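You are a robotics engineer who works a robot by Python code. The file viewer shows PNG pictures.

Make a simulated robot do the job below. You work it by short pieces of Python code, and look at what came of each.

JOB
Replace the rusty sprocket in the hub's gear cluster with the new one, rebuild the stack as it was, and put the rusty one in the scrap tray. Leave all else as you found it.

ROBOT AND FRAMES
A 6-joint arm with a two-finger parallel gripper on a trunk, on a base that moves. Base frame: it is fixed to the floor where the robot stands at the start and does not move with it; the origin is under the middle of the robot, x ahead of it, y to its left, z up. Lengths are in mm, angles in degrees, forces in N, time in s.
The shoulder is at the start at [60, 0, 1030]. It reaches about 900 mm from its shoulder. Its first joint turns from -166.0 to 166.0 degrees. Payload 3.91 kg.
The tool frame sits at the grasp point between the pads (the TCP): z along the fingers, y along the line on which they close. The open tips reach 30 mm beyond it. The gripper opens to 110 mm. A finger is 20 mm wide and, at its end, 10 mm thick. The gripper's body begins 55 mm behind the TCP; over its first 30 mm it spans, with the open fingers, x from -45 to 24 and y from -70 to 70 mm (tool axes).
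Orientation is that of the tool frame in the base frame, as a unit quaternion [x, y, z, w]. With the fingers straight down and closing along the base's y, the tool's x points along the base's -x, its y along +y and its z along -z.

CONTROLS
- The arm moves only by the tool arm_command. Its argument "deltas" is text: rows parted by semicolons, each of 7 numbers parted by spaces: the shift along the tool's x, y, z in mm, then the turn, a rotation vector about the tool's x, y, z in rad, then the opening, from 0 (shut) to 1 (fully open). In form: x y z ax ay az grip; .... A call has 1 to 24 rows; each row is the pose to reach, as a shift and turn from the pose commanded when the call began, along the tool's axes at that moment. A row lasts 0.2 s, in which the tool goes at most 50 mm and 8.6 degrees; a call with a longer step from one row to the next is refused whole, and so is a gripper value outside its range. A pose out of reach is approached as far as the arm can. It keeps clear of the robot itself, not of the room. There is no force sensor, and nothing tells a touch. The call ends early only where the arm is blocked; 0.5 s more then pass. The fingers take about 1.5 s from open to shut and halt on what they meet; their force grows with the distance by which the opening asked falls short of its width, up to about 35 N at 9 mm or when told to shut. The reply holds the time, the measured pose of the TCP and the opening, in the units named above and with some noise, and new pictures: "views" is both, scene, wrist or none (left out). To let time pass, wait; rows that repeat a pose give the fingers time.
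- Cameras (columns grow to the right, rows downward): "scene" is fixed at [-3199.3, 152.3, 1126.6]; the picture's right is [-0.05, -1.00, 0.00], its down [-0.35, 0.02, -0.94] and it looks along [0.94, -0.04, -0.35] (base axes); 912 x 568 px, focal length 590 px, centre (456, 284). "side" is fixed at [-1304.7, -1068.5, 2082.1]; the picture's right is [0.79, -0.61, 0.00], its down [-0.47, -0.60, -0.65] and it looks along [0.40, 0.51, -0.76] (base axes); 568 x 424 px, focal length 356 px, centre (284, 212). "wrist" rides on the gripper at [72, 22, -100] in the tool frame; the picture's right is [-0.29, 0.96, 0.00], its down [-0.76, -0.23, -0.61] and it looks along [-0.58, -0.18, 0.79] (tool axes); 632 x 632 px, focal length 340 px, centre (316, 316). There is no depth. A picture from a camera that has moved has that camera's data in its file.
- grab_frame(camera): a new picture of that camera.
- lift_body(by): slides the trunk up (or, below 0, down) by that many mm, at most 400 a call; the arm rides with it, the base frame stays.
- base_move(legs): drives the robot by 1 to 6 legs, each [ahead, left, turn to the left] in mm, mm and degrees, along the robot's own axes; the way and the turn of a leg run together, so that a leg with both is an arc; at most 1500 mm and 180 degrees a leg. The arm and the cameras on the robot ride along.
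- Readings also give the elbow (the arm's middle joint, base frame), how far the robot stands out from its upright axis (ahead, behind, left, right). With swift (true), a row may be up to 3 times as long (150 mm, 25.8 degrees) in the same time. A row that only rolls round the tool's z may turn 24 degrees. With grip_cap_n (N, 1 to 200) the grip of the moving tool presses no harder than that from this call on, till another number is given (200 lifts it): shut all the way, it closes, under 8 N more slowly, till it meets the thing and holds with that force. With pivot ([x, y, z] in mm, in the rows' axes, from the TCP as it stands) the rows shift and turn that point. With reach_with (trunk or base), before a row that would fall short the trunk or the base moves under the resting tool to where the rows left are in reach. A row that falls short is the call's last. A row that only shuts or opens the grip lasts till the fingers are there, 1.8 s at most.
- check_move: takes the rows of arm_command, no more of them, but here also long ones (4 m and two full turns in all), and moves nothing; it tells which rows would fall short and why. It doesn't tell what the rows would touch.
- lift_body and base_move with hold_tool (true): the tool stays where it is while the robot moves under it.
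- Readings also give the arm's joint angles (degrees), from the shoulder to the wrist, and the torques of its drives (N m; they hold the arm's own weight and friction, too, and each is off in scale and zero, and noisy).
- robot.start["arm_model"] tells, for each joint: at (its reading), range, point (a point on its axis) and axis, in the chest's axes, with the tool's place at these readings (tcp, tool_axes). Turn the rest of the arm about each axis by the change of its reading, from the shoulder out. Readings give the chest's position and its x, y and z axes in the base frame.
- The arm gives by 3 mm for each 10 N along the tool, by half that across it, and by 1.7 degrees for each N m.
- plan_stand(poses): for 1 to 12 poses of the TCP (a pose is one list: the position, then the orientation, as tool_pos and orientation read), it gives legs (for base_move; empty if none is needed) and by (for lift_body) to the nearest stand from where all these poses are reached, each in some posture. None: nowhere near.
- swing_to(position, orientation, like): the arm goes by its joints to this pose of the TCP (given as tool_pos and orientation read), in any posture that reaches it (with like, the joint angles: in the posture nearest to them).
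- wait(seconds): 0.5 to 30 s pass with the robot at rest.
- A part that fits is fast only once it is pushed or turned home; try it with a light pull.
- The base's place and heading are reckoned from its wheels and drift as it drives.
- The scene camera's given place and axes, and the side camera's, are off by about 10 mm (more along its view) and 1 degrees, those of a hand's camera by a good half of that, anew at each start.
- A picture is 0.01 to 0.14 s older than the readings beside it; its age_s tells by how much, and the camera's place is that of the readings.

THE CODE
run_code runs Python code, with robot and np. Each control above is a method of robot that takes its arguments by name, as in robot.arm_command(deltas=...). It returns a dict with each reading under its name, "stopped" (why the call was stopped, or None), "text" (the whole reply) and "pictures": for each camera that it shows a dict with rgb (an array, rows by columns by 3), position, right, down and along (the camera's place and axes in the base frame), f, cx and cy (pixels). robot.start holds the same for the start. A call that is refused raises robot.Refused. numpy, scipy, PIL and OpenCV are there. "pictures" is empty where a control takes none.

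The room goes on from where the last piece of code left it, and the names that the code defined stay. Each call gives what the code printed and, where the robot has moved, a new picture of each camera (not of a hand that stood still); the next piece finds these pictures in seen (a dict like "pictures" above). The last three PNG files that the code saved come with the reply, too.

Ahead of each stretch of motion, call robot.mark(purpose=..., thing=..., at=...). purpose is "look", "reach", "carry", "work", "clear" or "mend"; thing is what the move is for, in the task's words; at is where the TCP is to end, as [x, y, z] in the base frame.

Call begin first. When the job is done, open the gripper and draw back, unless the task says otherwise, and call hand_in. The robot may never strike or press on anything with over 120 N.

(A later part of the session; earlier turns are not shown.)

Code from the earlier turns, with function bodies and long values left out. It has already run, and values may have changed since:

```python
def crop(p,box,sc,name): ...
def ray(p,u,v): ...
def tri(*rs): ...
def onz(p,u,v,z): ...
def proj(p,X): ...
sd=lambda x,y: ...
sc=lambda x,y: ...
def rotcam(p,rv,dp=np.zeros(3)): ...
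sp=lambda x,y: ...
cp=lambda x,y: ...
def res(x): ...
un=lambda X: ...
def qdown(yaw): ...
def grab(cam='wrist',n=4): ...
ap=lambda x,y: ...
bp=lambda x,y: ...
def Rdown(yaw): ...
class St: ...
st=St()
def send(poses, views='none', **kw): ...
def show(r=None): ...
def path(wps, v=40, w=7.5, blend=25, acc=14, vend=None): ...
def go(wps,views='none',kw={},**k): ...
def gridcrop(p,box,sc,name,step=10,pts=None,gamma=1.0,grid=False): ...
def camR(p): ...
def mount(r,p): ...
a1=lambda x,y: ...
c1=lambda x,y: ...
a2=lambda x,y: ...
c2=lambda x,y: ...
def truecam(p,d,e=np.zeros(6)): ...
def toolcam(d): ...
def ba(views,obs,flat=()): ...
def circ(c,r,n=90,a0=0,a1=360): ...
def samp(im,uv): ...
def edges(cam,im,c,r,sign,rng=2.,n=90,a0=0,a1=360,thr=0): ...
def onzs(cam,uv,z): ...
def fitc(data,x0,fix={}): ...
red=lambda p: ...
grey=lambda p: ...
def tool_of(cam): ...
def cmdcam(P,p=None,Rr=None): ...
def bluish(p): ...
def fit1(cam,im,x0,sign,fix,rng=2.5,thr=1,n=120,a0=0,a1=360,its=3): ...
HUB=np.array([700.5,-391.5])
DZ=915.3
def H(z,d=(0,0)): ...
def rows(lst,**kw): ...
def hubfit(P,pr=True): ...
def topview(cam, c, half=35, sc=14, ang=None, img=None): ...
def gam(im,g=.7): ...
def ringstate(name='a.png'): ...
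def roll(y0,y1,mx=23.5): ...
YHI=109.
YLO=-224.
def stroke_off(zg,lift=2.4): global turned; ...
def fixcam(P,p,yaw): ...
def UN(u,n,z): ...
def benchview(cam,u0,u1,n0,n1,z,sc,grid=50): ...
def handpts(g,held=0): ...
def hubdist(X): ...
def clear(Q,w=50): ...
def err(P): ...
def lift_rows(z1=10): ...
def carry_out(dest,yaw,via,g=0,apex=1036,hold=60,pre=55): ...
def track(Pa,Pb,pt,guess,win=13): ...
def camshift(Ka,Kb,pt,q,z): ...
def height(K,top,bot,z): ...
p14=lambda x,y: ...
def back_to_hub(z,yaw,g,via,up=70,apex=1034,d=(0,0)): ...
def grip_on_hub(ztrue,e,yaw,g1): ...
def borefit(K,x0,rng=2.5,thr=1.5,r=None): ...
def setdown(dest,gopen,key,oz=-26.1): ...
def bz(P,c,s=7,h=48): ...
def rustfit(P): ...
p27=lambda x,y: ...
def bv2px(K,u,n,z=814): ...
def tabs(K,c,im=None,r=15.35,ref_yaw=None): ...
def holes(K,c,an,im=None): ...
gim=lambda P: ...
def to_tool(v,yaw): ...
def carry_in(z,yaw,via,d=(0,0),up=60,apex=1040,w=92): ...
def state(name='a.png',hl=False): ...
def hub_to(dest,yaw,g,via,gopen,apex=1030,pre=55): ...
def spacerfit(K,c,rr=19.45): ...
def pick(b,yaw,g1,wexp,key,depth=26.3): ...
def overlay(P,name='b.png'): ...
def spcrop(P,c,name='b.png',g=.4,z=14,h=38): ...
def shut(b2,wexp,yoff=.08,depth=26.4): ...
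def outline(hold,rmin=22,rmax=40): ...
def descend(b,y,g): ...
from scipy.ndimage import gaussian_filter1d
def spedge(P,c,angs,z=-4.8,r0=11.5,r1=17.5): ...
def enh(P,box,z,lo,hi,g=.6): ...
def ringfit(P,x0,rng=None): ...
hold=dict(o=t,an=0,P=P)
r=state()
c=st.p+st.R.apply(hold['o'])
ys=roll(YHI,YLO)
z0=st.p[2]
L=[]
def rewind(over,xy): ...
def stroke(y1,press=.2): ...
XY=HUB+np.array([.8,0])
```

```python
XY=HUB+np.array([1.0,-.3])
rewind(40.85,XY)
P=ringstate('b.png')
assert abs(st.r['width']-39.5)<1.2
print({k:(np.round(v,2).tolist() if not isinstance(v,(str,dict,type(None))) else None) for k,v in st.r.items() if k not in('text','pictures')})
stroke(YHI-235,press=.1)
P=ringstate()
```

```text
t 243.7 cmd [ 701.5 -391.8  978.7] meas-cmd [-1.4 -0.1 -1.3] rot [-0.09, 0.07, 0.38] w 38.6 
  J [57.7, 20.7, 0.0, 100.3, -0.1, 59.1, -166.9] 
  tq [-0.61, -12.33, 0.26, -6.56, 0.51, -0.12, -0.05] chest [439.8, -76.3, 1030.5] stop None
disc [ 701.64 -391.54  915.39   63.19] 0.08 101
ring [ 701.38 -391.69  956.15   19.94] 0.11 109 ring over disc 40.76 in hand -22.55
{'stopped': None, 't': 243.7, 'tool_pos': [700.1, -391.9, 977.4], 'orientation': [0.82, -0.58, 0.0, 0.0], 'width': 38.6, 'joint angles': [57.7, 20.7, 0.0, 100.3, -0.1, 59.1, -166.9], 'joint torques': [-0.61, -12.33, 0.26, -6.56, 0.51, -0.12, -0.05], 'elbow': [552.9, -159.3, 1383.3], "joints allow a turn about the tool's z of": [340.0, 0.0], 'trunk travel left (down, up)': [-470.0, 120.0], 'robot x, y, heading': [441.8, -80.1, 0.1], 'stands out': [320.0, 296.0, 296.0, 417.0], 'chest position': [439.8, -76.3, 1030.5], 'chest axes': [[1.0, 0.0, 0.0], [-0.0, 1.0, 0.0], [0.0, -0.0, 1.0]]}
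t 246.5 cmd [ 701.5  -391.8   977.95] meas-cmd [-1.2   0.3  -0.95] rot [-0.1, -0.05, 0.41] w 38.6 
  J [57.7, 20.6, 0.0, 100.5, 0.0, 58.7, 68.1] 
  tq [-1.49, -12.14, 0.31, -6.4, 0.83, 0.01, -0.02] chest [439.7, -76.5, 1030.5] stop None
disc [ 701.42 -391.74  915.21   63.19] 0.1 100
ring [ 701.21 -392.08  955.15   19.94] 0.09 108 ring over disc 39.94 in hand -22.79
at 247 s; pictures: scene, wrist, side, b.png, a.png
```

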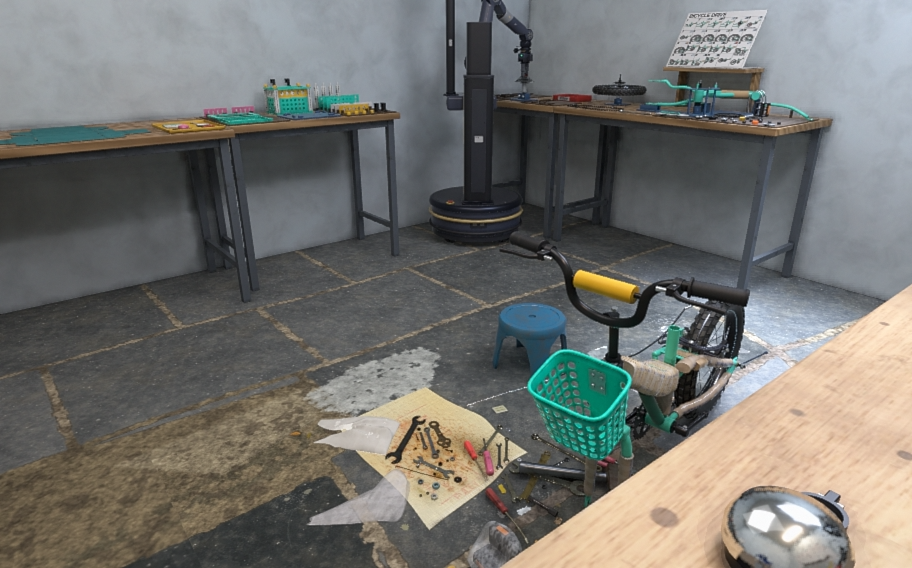

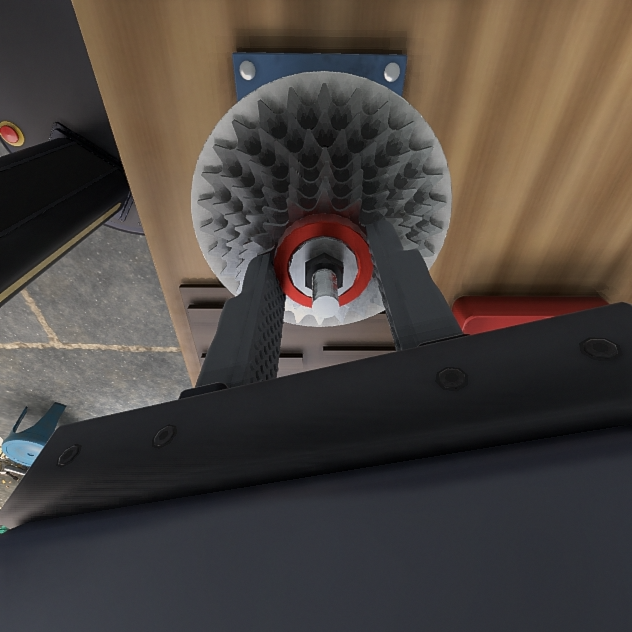

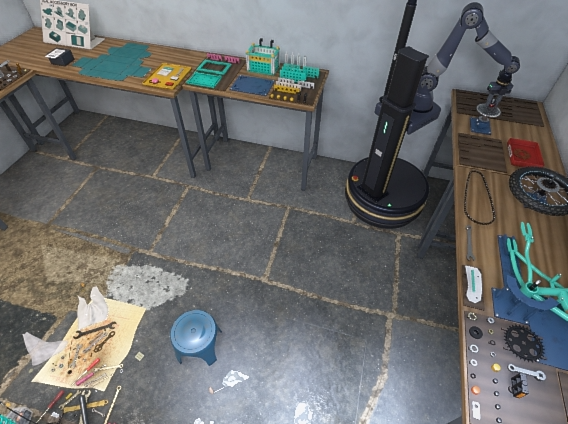

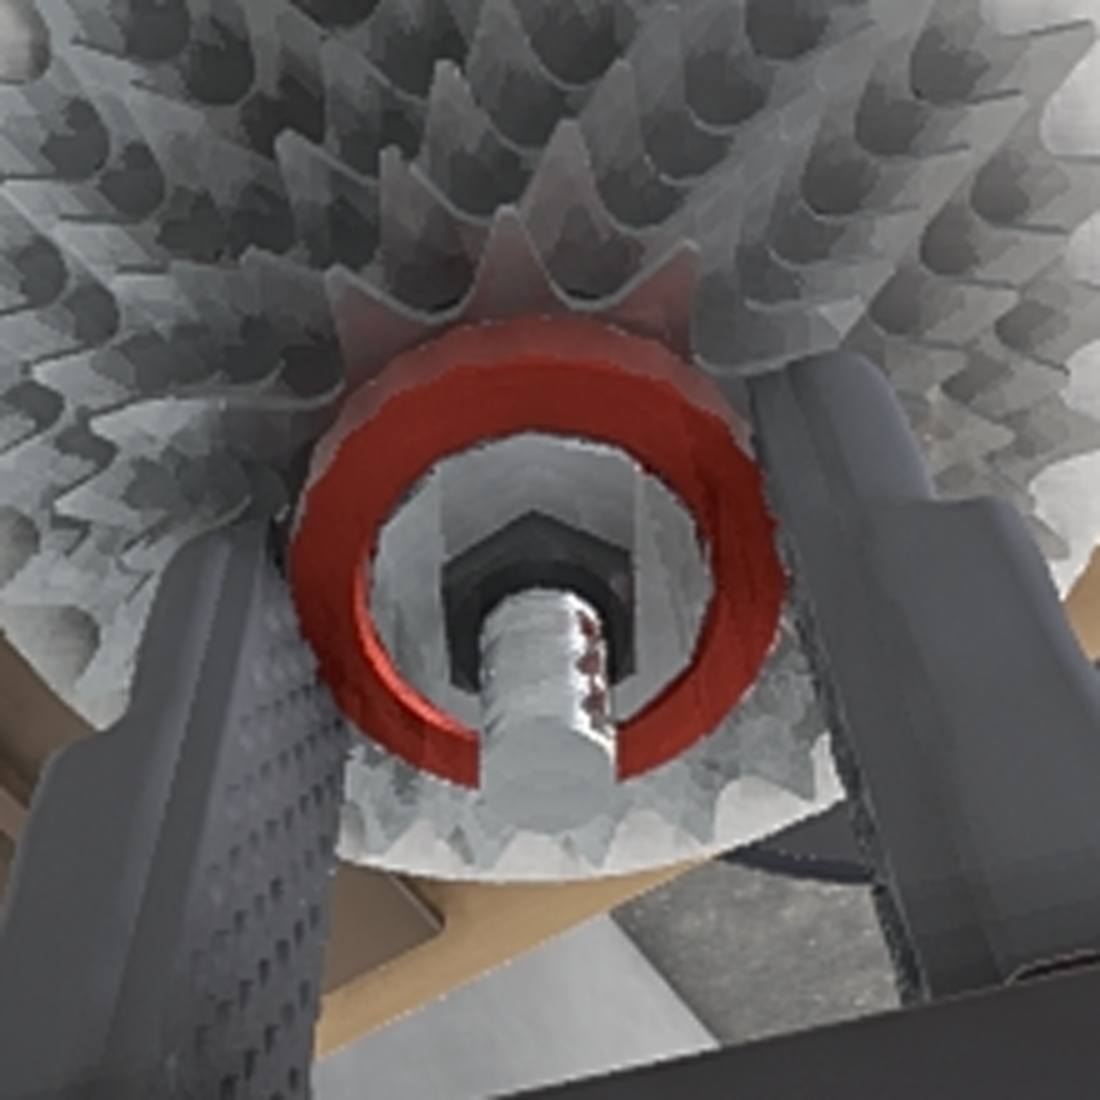

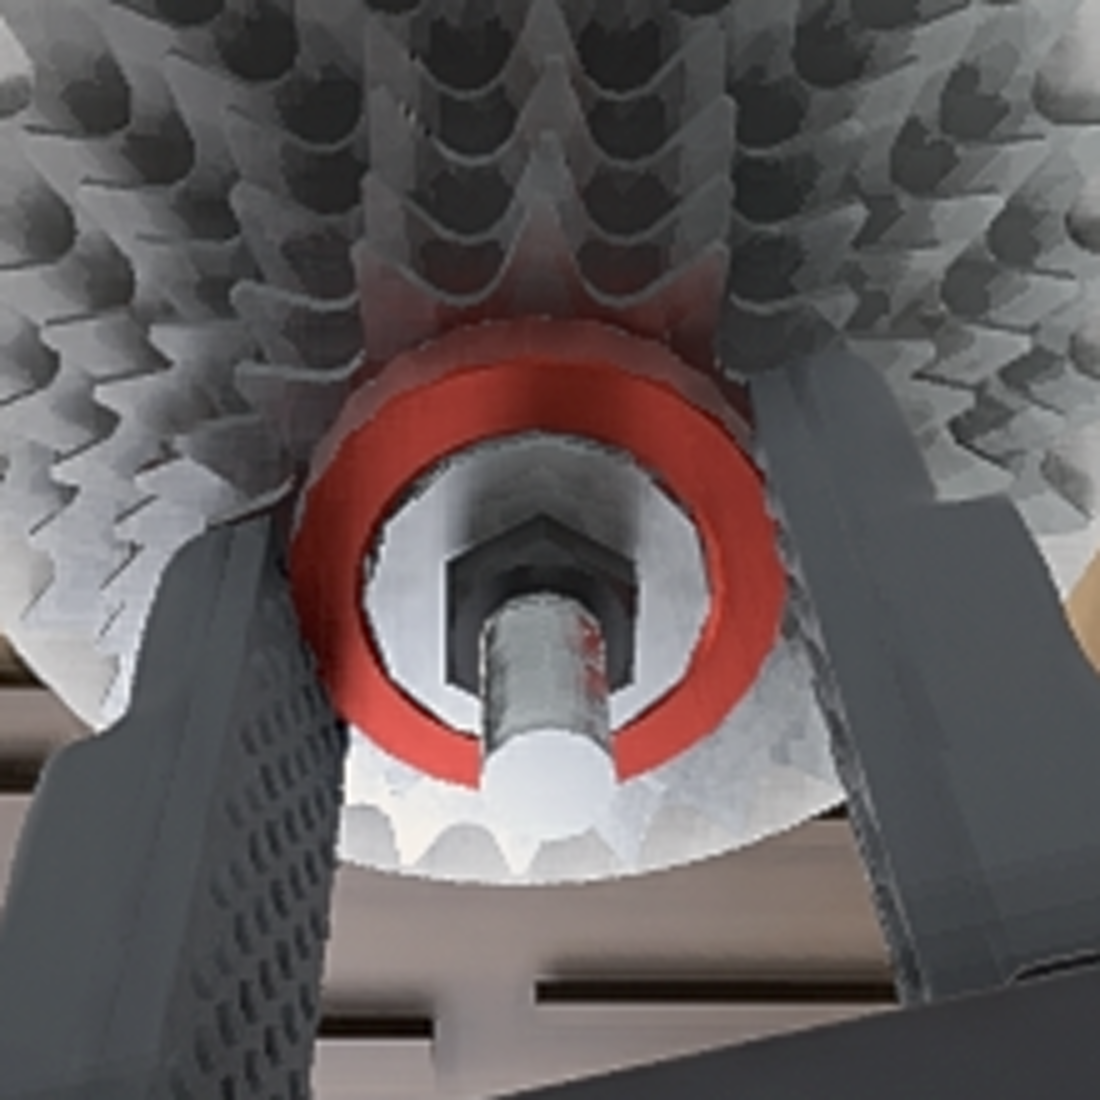

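```python
def tight(): return abs(st.r['joint torques'][-1]+.04)>.25 or st.r['stopped']
for y1 in (-175,YLO):
    stroke(y1,press=-.08)
    if tight(): break
P=ringstate()
```

```text
t 247.7 cmd [ 701.5  -391.8   977.89] meas-cmd [-1.2   0.3  -0.99] rot [0.11, 0.12, 0.16] w 38.6 
  J [57.7, 20.8, 0.0, 100.3, -0.1, 58.9, 117.3] 
  tq [-0.77, -12.21, 0.34, -6.98, 0.6, -0.29, 0.02] chest [439.7, -76.2, 1030.5] stop None
t 248.8 cmd [ 701.5  -391.8   977.84] meas-cmd [-1.2   0.4  -1.13] rot [0.15, 0.06, 0.21] w 38.6 
  J [57.8, 20.9, 0.0, 100.3, 0.1, 59.0, 166.0] 
  tq [-0.66, -12.29, 0.21, -7.06, 0.56, -0.34, 0.01] chest [439.7, -76.2, 1030.5] stop None
disc [ 701.46 -391.79  915.36   63.19] 0.08 101
ring [ 701.36 -391.74  955.27   19.94] 0.11 109 ring over disc 39.91 in hand -22.56
at 249 s; pictures: scene, wrist, side, a.png
```

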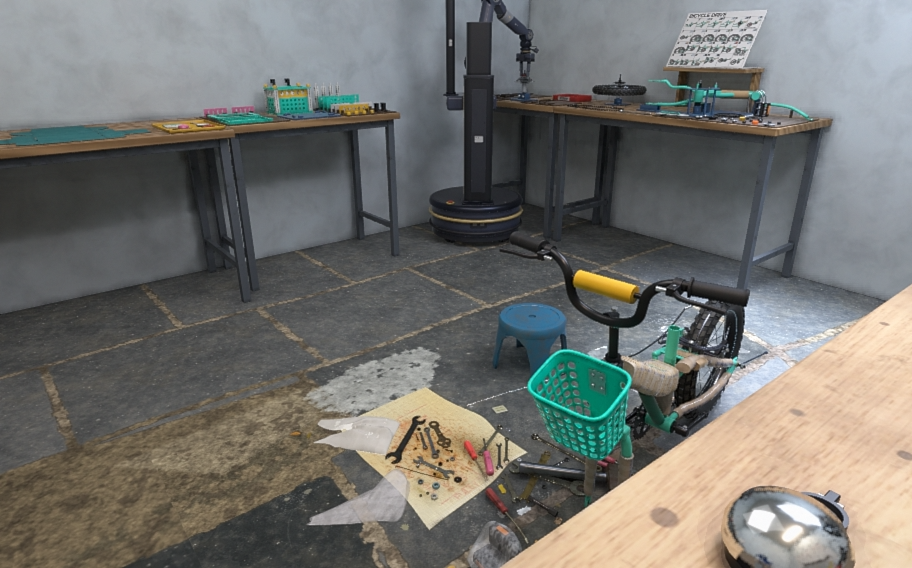

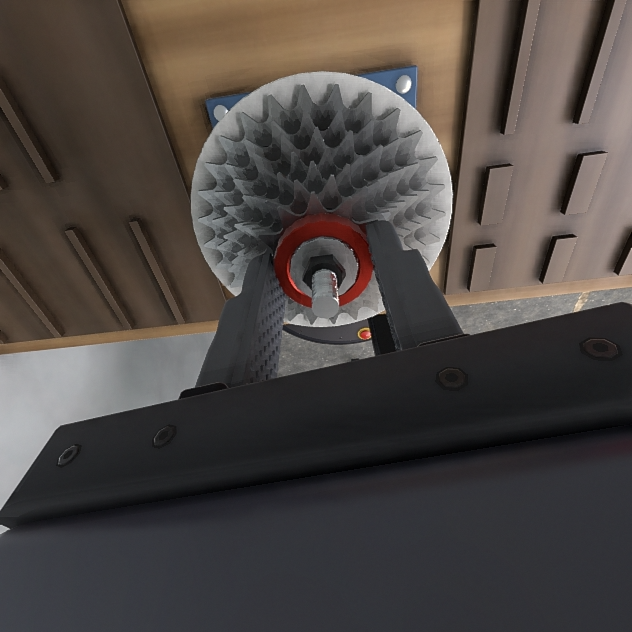

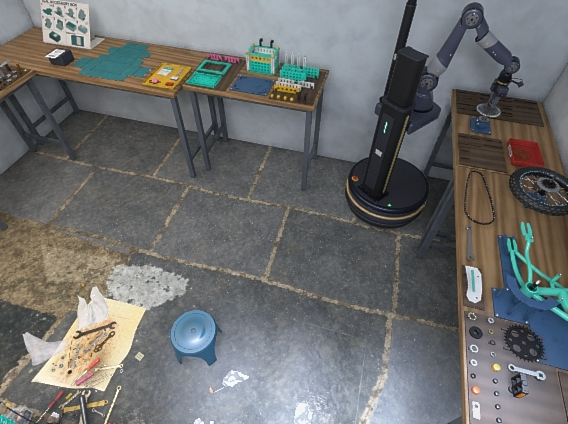

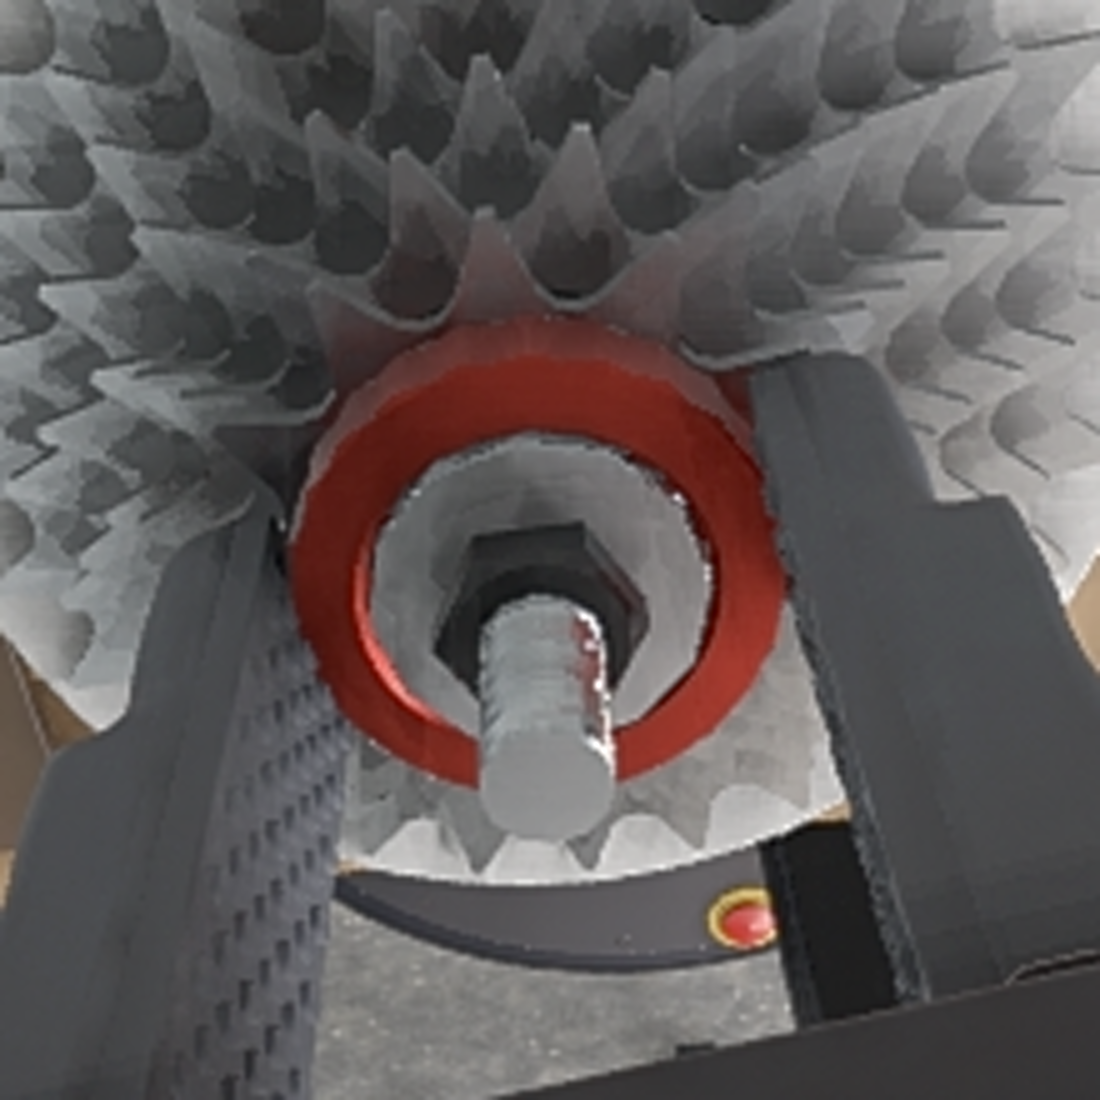

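```python
XY=HUB+np.array([.8,-.2])
pp=np.r_[XY,DZ+39.9+23.6-.4];Y5=-20
rows([(pp,st.yaw,49)]+[(pp,y,49) for y in roll(st.yaw,Y5)]+[(pp,Y5,0)])
P=ringstate('b.png')
assert abs(st.r['width']-39.3)<1.2
for y1 in (Y5-75,Y5-100,Y5-115,Y5-130,Y5-145):
    stroke(y1,press=0 if y1>Y5-80 else -.04)
    if tight(): break
P=ringstate()
```

```text
t 252.9 cmd [ 701.3 -391.7  978.4] meas-cmd [ 0.2  0.2 -0.9] rot [0.27, 0.19, 0.08] w 39.5 
  J [57.7, 20.8, 0.0, 99.9, 0.1, 59.5, -37.8] 
  tq [0.09, -11.04, 0.07, -5.62, -0.06, 0.03, -0.03] chest [439.9, -76.1, 1030.5] stop None
disc [ 701.18 -391.73  914.43   63.19] 0.08 100
ring [ 700.61 -391.41  954.71   19.94] 0.1 109 ring over disc 40.28 in hand -23.69
t 254.3 cmd [ 701.3  -391.7   978.19] meas-cmd [-1.8   0.2   0.21] rot [0.07, -0.25, 0.22] w 39.5 
  J [58.0, 20.7, 0.0, 100.2, 0.2, 59.1, 36.7] 
  tq [0.5, -11.34, 0.12, -5.75, 0.22, 0.06, 0.13] chest [439.9, -76.1, 1030.5] stop None
t 255.2 cmd [ 701.3  -391.7   978.16] meas-cmd [-2.    0.4   0.14] rot [-0.1, -0.06, 0.26] w 39.5 
  J [57.8, 20.6, 0.0, 100.3, 0.0, 58.9, 62.1] 
  tq [-1.5, -12.5, 0.01, -5.93, 0.84, 0.1, 0.19] chest [439.7, -76.5, 1030.5] stop None
t 255.9 cmd [ 701.3  -391.7   978.16] meas-cmd [-2.1   0.5   0.14] rot [-0.3, 0.12, 0.43] w 39.5 
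  J [57.7, 20.6, 0.0, 100.4, -0.3, 58.9, 77.1] 
  tq [-1.51, -11.38, 0.22, -5.74, 0.95, 0.1, 0.26] chest [439.6, -76.4, 1030.5] stop None
disc [ 701.74 -391.11  914.09   63.19] 0.09 102
ring [ 701.29 -391.57  953.65   19.94] 0.08 109 ring over disc 39.56 in hand -24.51
at 256 s; pictures: scene, wrist, side, b.png, a.png
```

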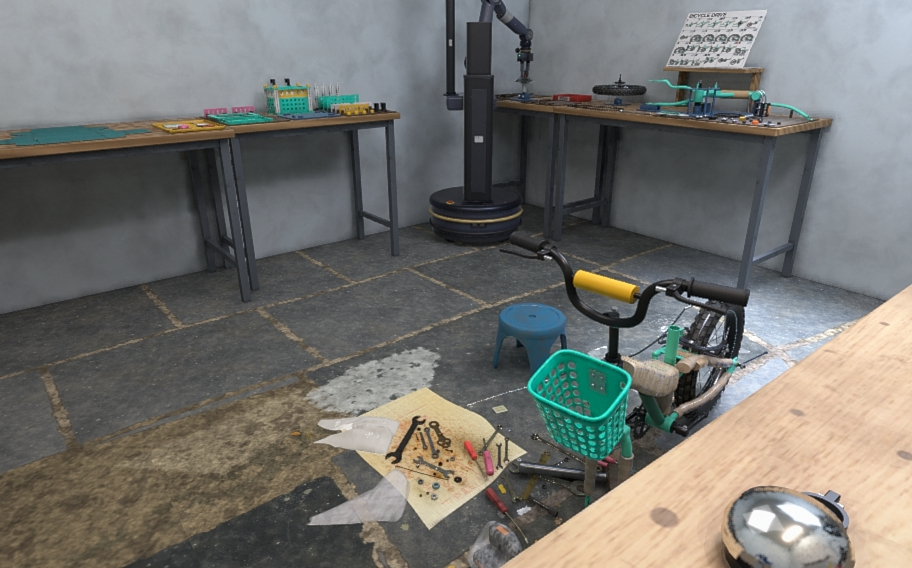

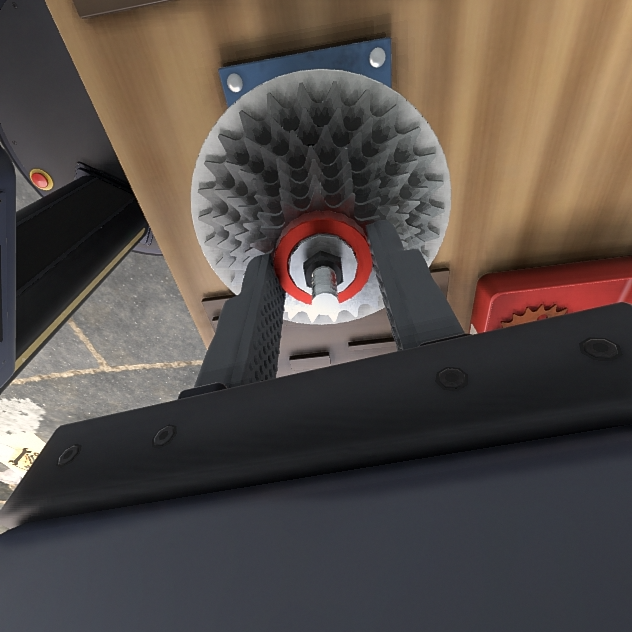

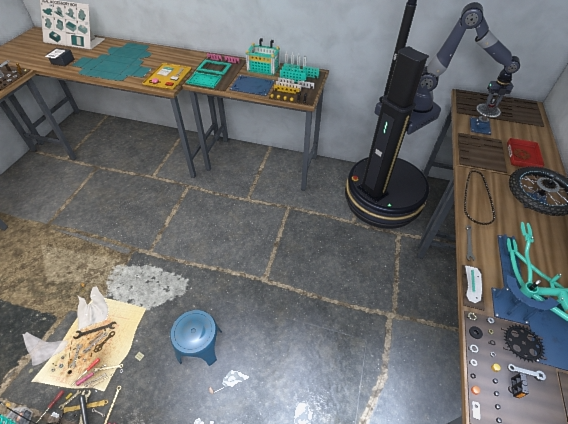

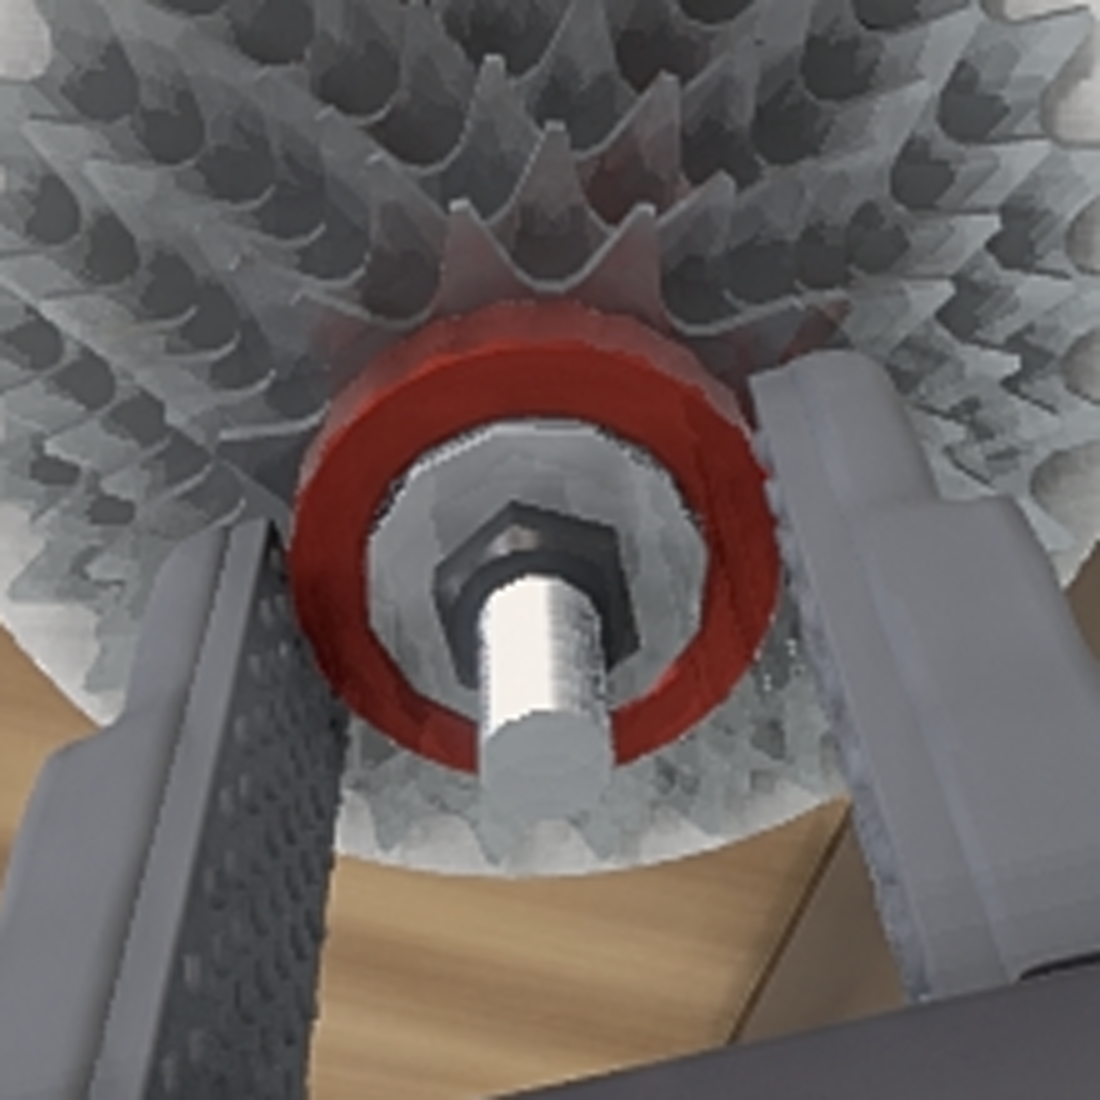

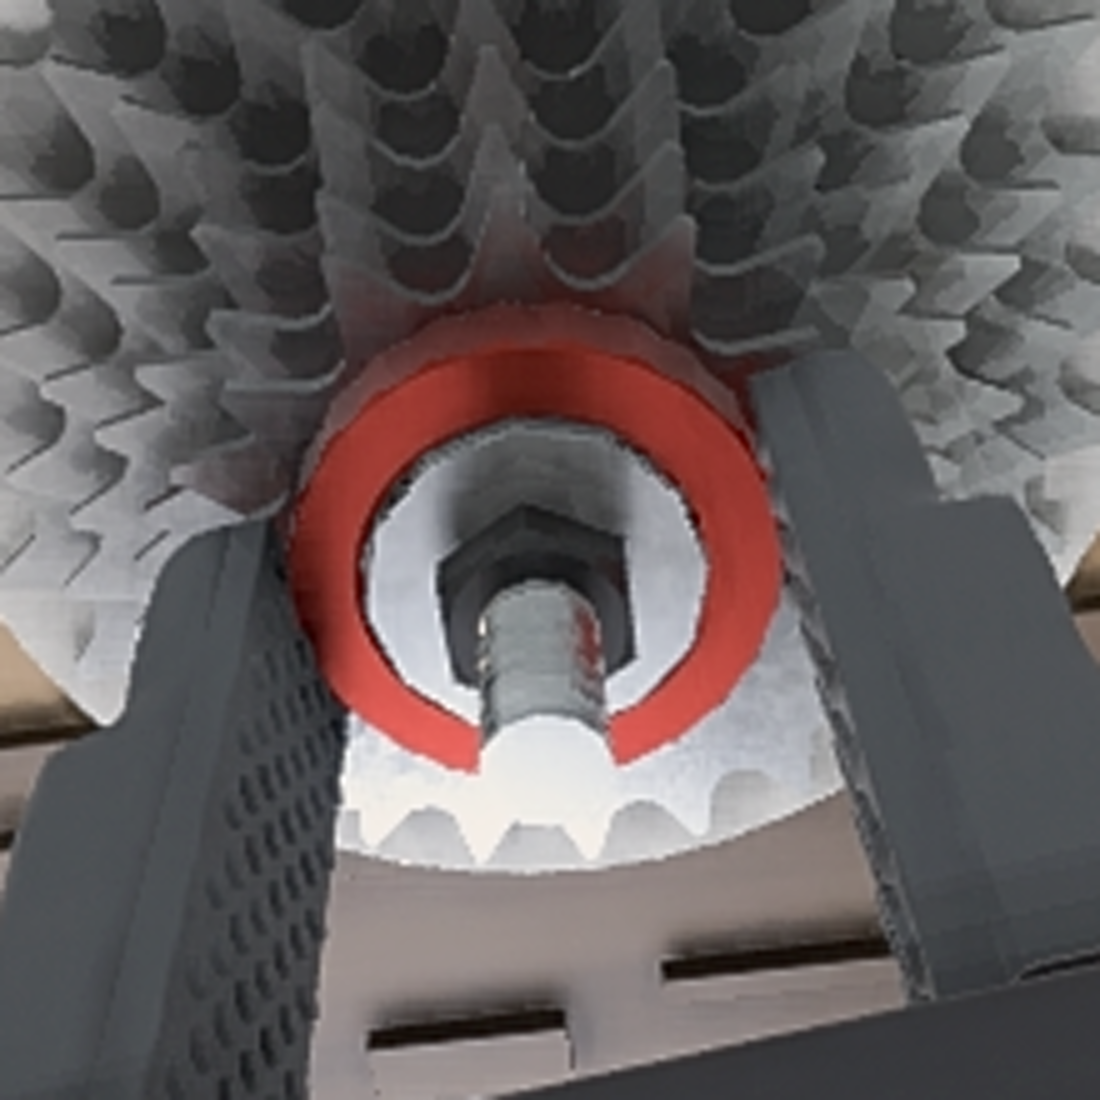

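```python
for i in range(4):
    rows([(st.p.copy(),st.yaw-5,0),(st.p.copy(),st.yaw-9,0)])
    if st.r['joint torques'][-1]>.62 or st.r['stopped']: break
P=ringstate()
```

```text
t 256.7 cmd [ 701.3  -391.7   978.16] meas-cmd [-2.1   0.6   0.04] rot [-0.18, 0.18, 0.47] w 39.5 
  J [57.7, 20.7, 0.0, 100.2, -0.3, 59.1, 86.1] 
  tq [-0.3, -11.53, 0.14, -6.28, 0.84, -0.37, 0.37] chest [439.7, -76.0, 1030.5] stop None
t 257.5 cmd [ 701.3  -391.7   978.16] meas-cmd [-2.1   0.7   0.04] rot [-0.19, 0.31, 0.66] w 39.5 
  J [57.6, 20.7, 0.0, 100.2, -0.4, 59.1, 95.0] 
  tq [-0.82, -11.09, 0.2, -6.39, 0.79, -0.26, 0.4] chest [439.7, -76.1, 1030.5] stop None
t 258.1 cmd [ 701.3  -391.7   978.16] meas-cmd [-2.2   0.7   0.04] rot [-0.15, 0.21, 0.89] w 39.5 
  J [57.7, 20.7, 0.0, 100.3, -0.3, 59.1, 103.5] 
  tq [-0.01, -11.83, 0.16, -5.93, 0.84, -0.38, 0.48] chest [439.7, -76.2, 1030.5] stop None
t 258.9 cmd [ 701.3  -391.7   978.16] meas-cmd [-1.5  -0.3  -0.36] rot [-0.11, -0.01, 0.87] w 39.6 
  J [57.8, 20.6, 0.0, 100.3, 0.0, 59.0, 112.5] 
  tq [0.04, -11.25, 0.11, -6.34, 0.67, -0.29, 0.53] chest [439.8, -76.1, 1030.5] stop None
disc [ 701.31 -391.6   914.37   63.19] 0.11 101
ring [ 701.07 -391.69  953.91   19.94] 0.09 109 ring over disc 39.54 in hand -24.25
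at 259 s; pictures: scene, wrist, side, a.png
```

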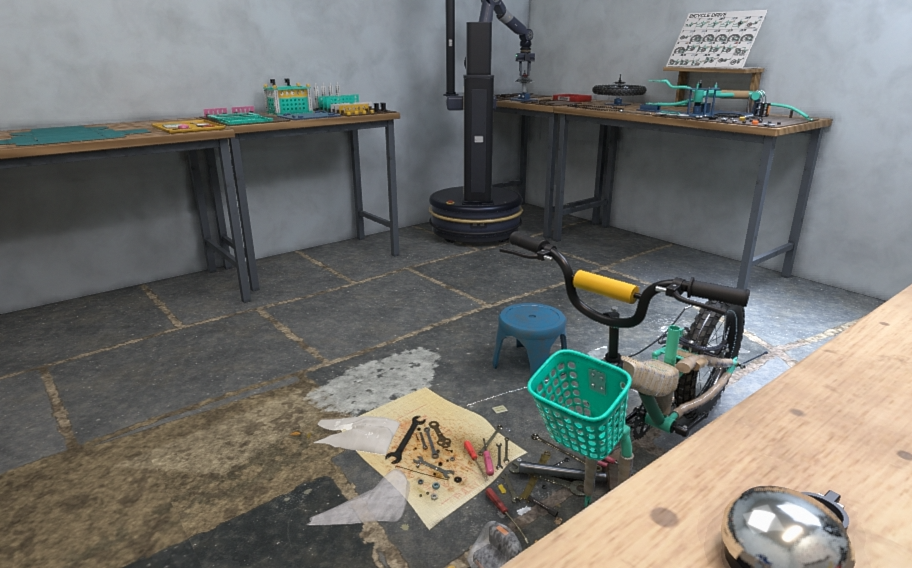

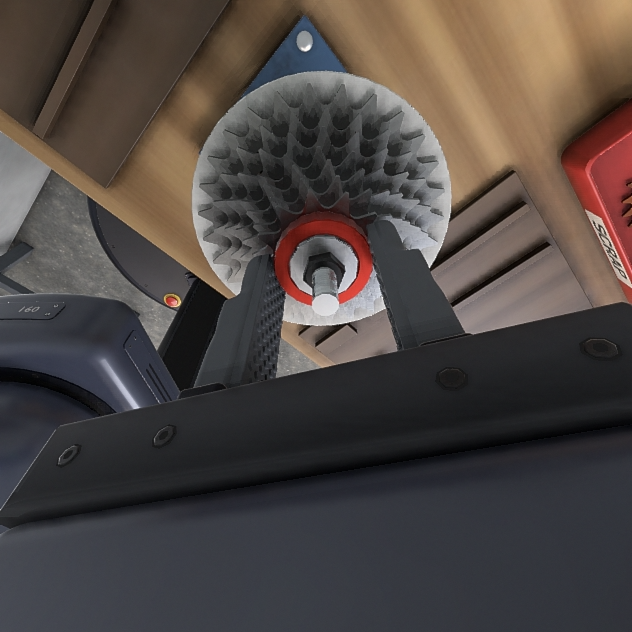

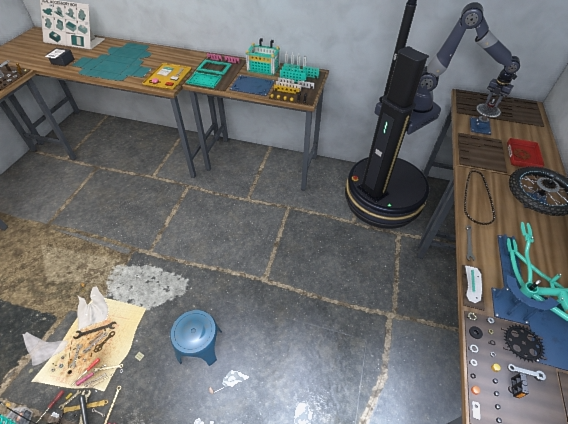

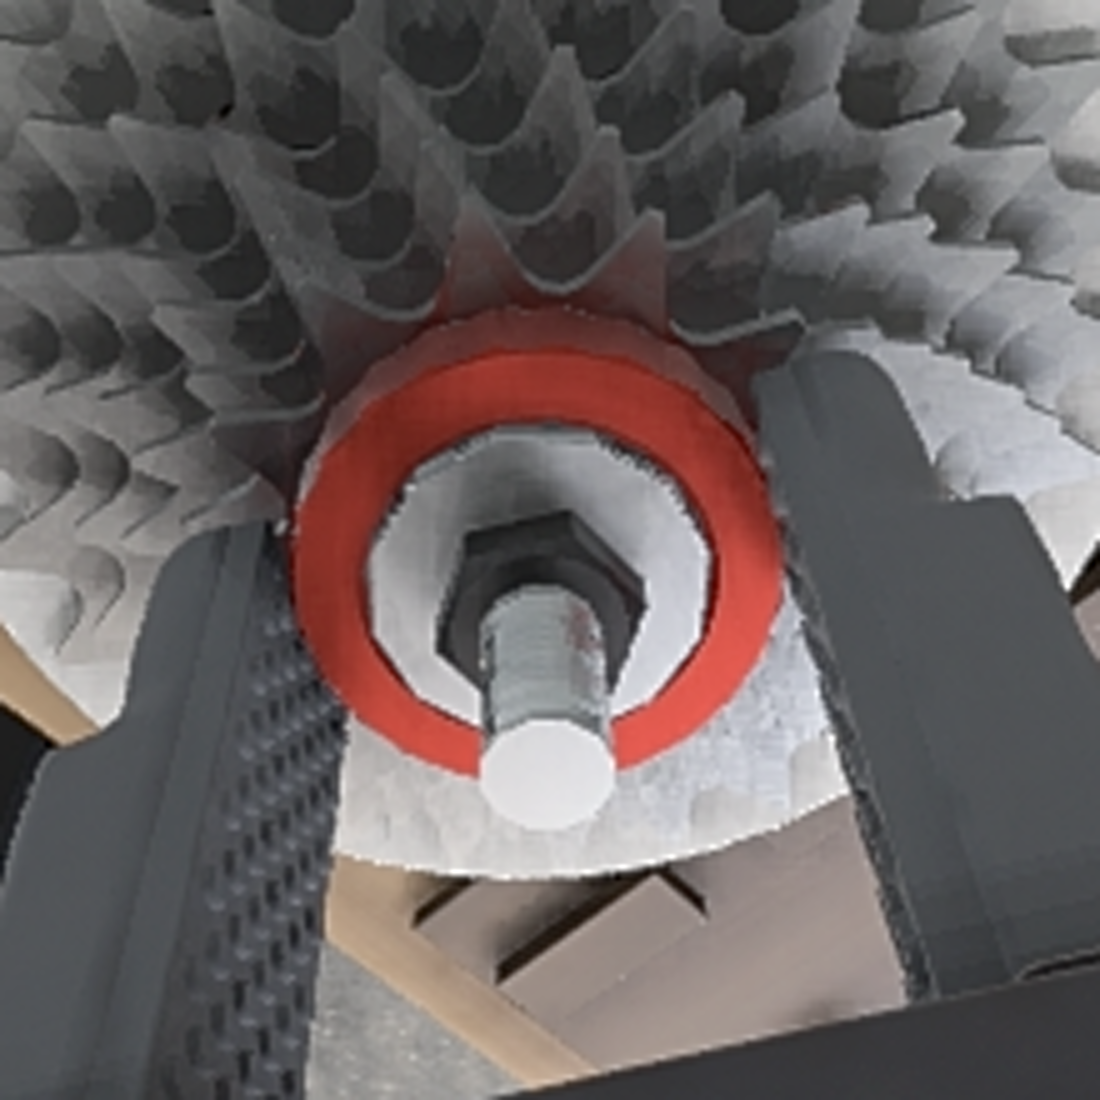

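```python
last=st.r['joint torques'][-1]
for i in range(3):
    rows([(st.p.copy(),st.yaw-7,0),(st.p.copy(),st.yaw-14,0)])
    tq=st.r['joint torques'][-1]
    if tq>.85 or tq<last+.02 or st.r['stopped']: break
    last=tq
P=ringstate()
```

```text
t 259.6 cmd [ 701.3  -391.7   978.16] meas-cmd [-1.2  -0.3  -0.46] rot [0.0, 0.11, 0.41] w 39.4 
  J [57.8, 20.7, 0.0, 100.3, 0.0, 59.1, 126.9] 
  tq [0.83, -11.5, 0.19, -5.52, 0.17, -0.01, 0.2] chest [440.0, -76.1, 1030.5] stop None
disc [ 700.98 -391.61  914.51   63.19] 0.08 101
ring [ 700.86 -391.62  954.14   19.94] 0.1 109 ring over disc 39.63 in hand -24.02
at 260 s; pictures: scene, wrist, side, a.png
```

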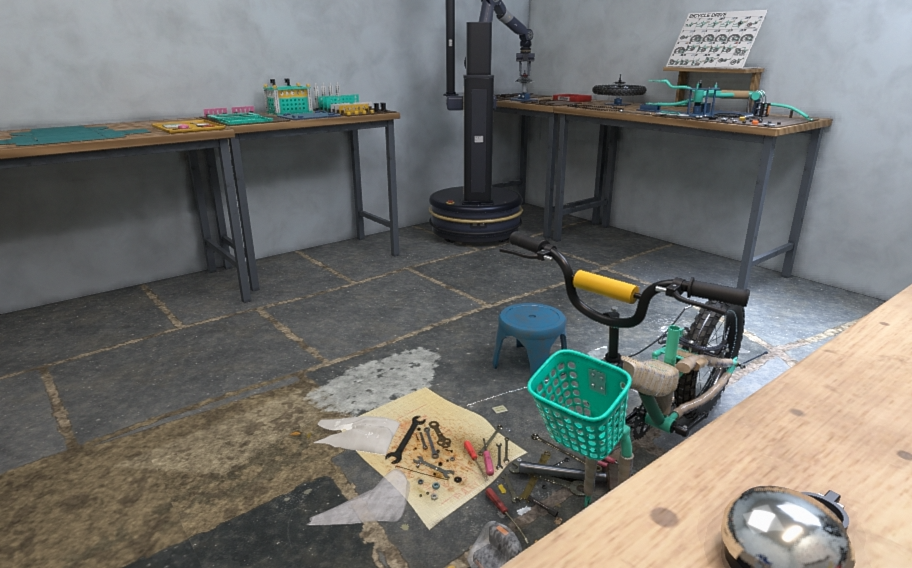

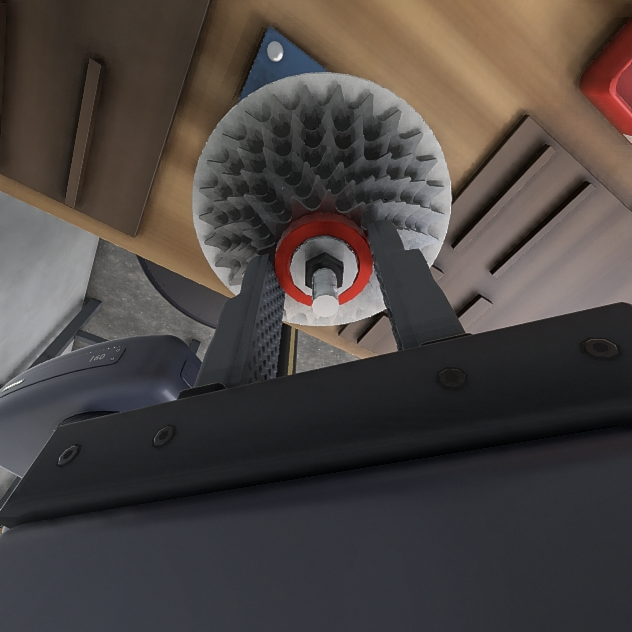

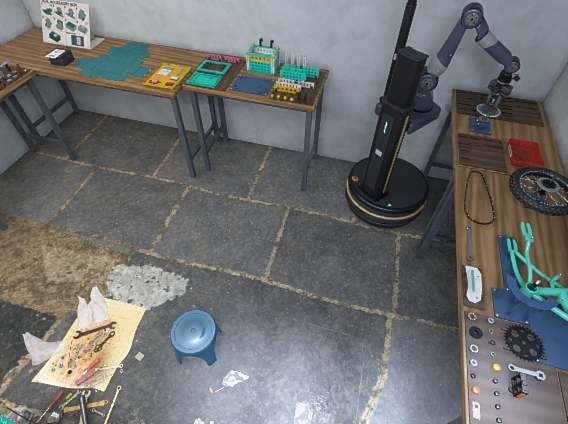

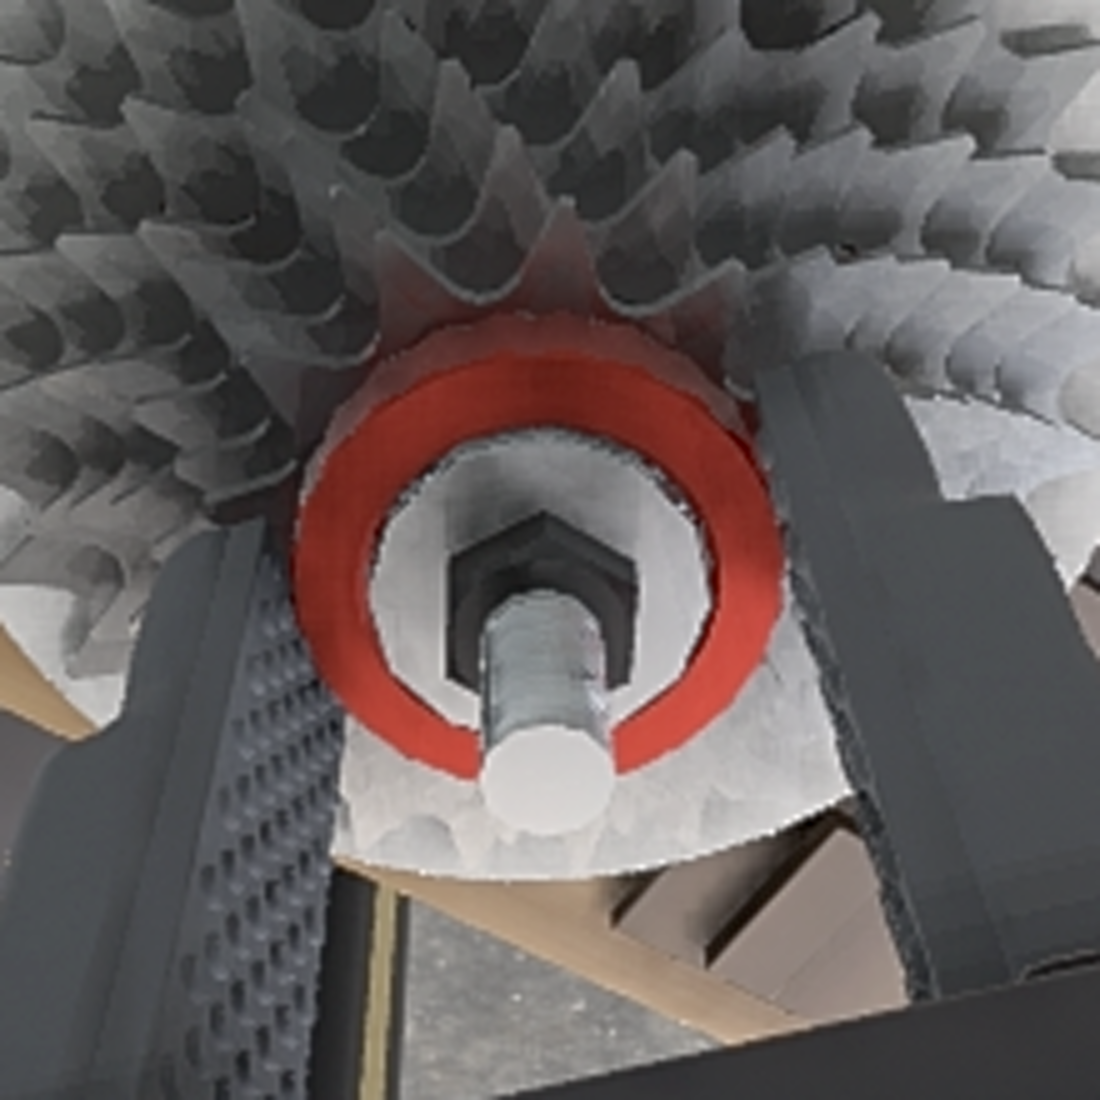

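```python
def knurl(P,name):
    K=cmdcam(P);rb,e_,uv=ringfit(P,st.p+[0,0,-24]);im=red(P)
    out=[]
    for (z,r0,r1,sg) in ((0,18.8,21,-1),(0,12.8,15,1)):
        th=np.arange(0,360,1.);rr=np.arange(r0,r1,.03);R_=[]
        for a in th:
            X=rb+[0,0,z]+rr[:,None]*np.array([np.cos(np.radians(a)),np.sin(np.radians(a)),0])
            g=sg*np.gradient(gaussian_filter1d(samp(im,proj(K,X)),4));w_=np.clip(g,0,None)**4;R_.append((rr*w_).sum()/(w_.sum()+1e-12))
        R_=np.array(R_);R_=R_-gaussian_filter1d(R_,8,mode='wrap');R_=np.clip(R_,-.25,.25)
        F=np.fft.rfft(R_)/180;k=np.argsort(-np.abs(F[8:60]))[:4]+8
        out.append(F);print([(int(i),round(abs(F[i]),3),round((-np.degrees(np.angle(F[i]))/i)%(360/i),1)) for i in k])
    gridcrop(P,(266,200,382,316),9,name,gamma=.7)
    return out
PK0=grab(n=10);F0=knurl(PK0,'a.png');print(st.yaw)
```

```text
[(24, np.float64(0.091), np.float64(1.5)), (23, np.float64(0.044), np.float64(2.2)), (25, np.float64(0.043), np.float64(2.5)), (16, np.float64(0.033), np.float64(10.3))]
[(10, np.float64(0.036), np.float64(34.4)), (8, np.float64(0.035), np.float64(6.8)), (9, np.float64(0.033), np.float64(20.9)), (25, np.float64(0.029), np.float64(0.1))]
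-185.0
at 260 s; pictures: a.png
```

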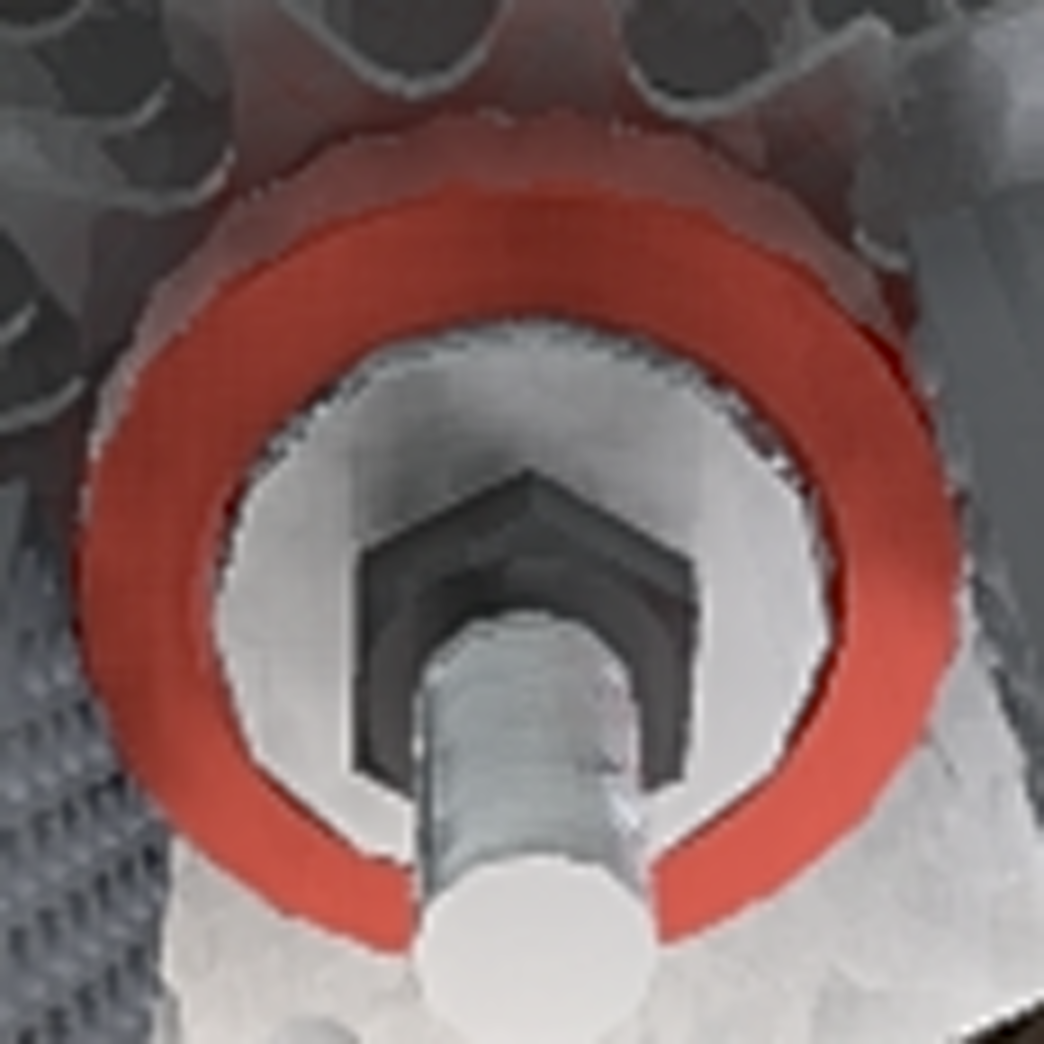

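```python
rows([(st.p.copy(),st.yaw-3,0),(st.p.copy(),st.yaw-6,0)])
PK1=grab(n=10);F1=knurl(PK1,'a.png');print(st.yaw)
```

```text
t 260.4 cmd [ 701.3  -391.7   978.16] meas-cmd [-1.1  -0.3  -0.56] rot [0.11, -0.01, 0.56] w 39.0 
  J [57.8, 20.7, 0.0, 100.2, 0.0, 59.1, 132.8] 
  tq [0.52, -10.9, 0.24, -5.99, 0.18, 0.03, 0.24] chest [440.0, -76.1, 1030.5] stop None
[(25, np.float64(0.073), np.float64(0.8)), (24, np.float64(0.067), np.float64(3.1)), (23, np.float64(0.045), np.float64(2.3)), (21, np.float64(0.038), np.float64(3.3))]
[(24, np.float64(0.039), np.float64(1.4)), (16, np.float64(0.036), np.float64(4.8)), (10, np.float64(0.035), np.float64(30.4)), (12, np.float64(0.03), np.float64(11.5))]
-191.0
at 260 s; pictures: scene, wrist, side, a.png
```

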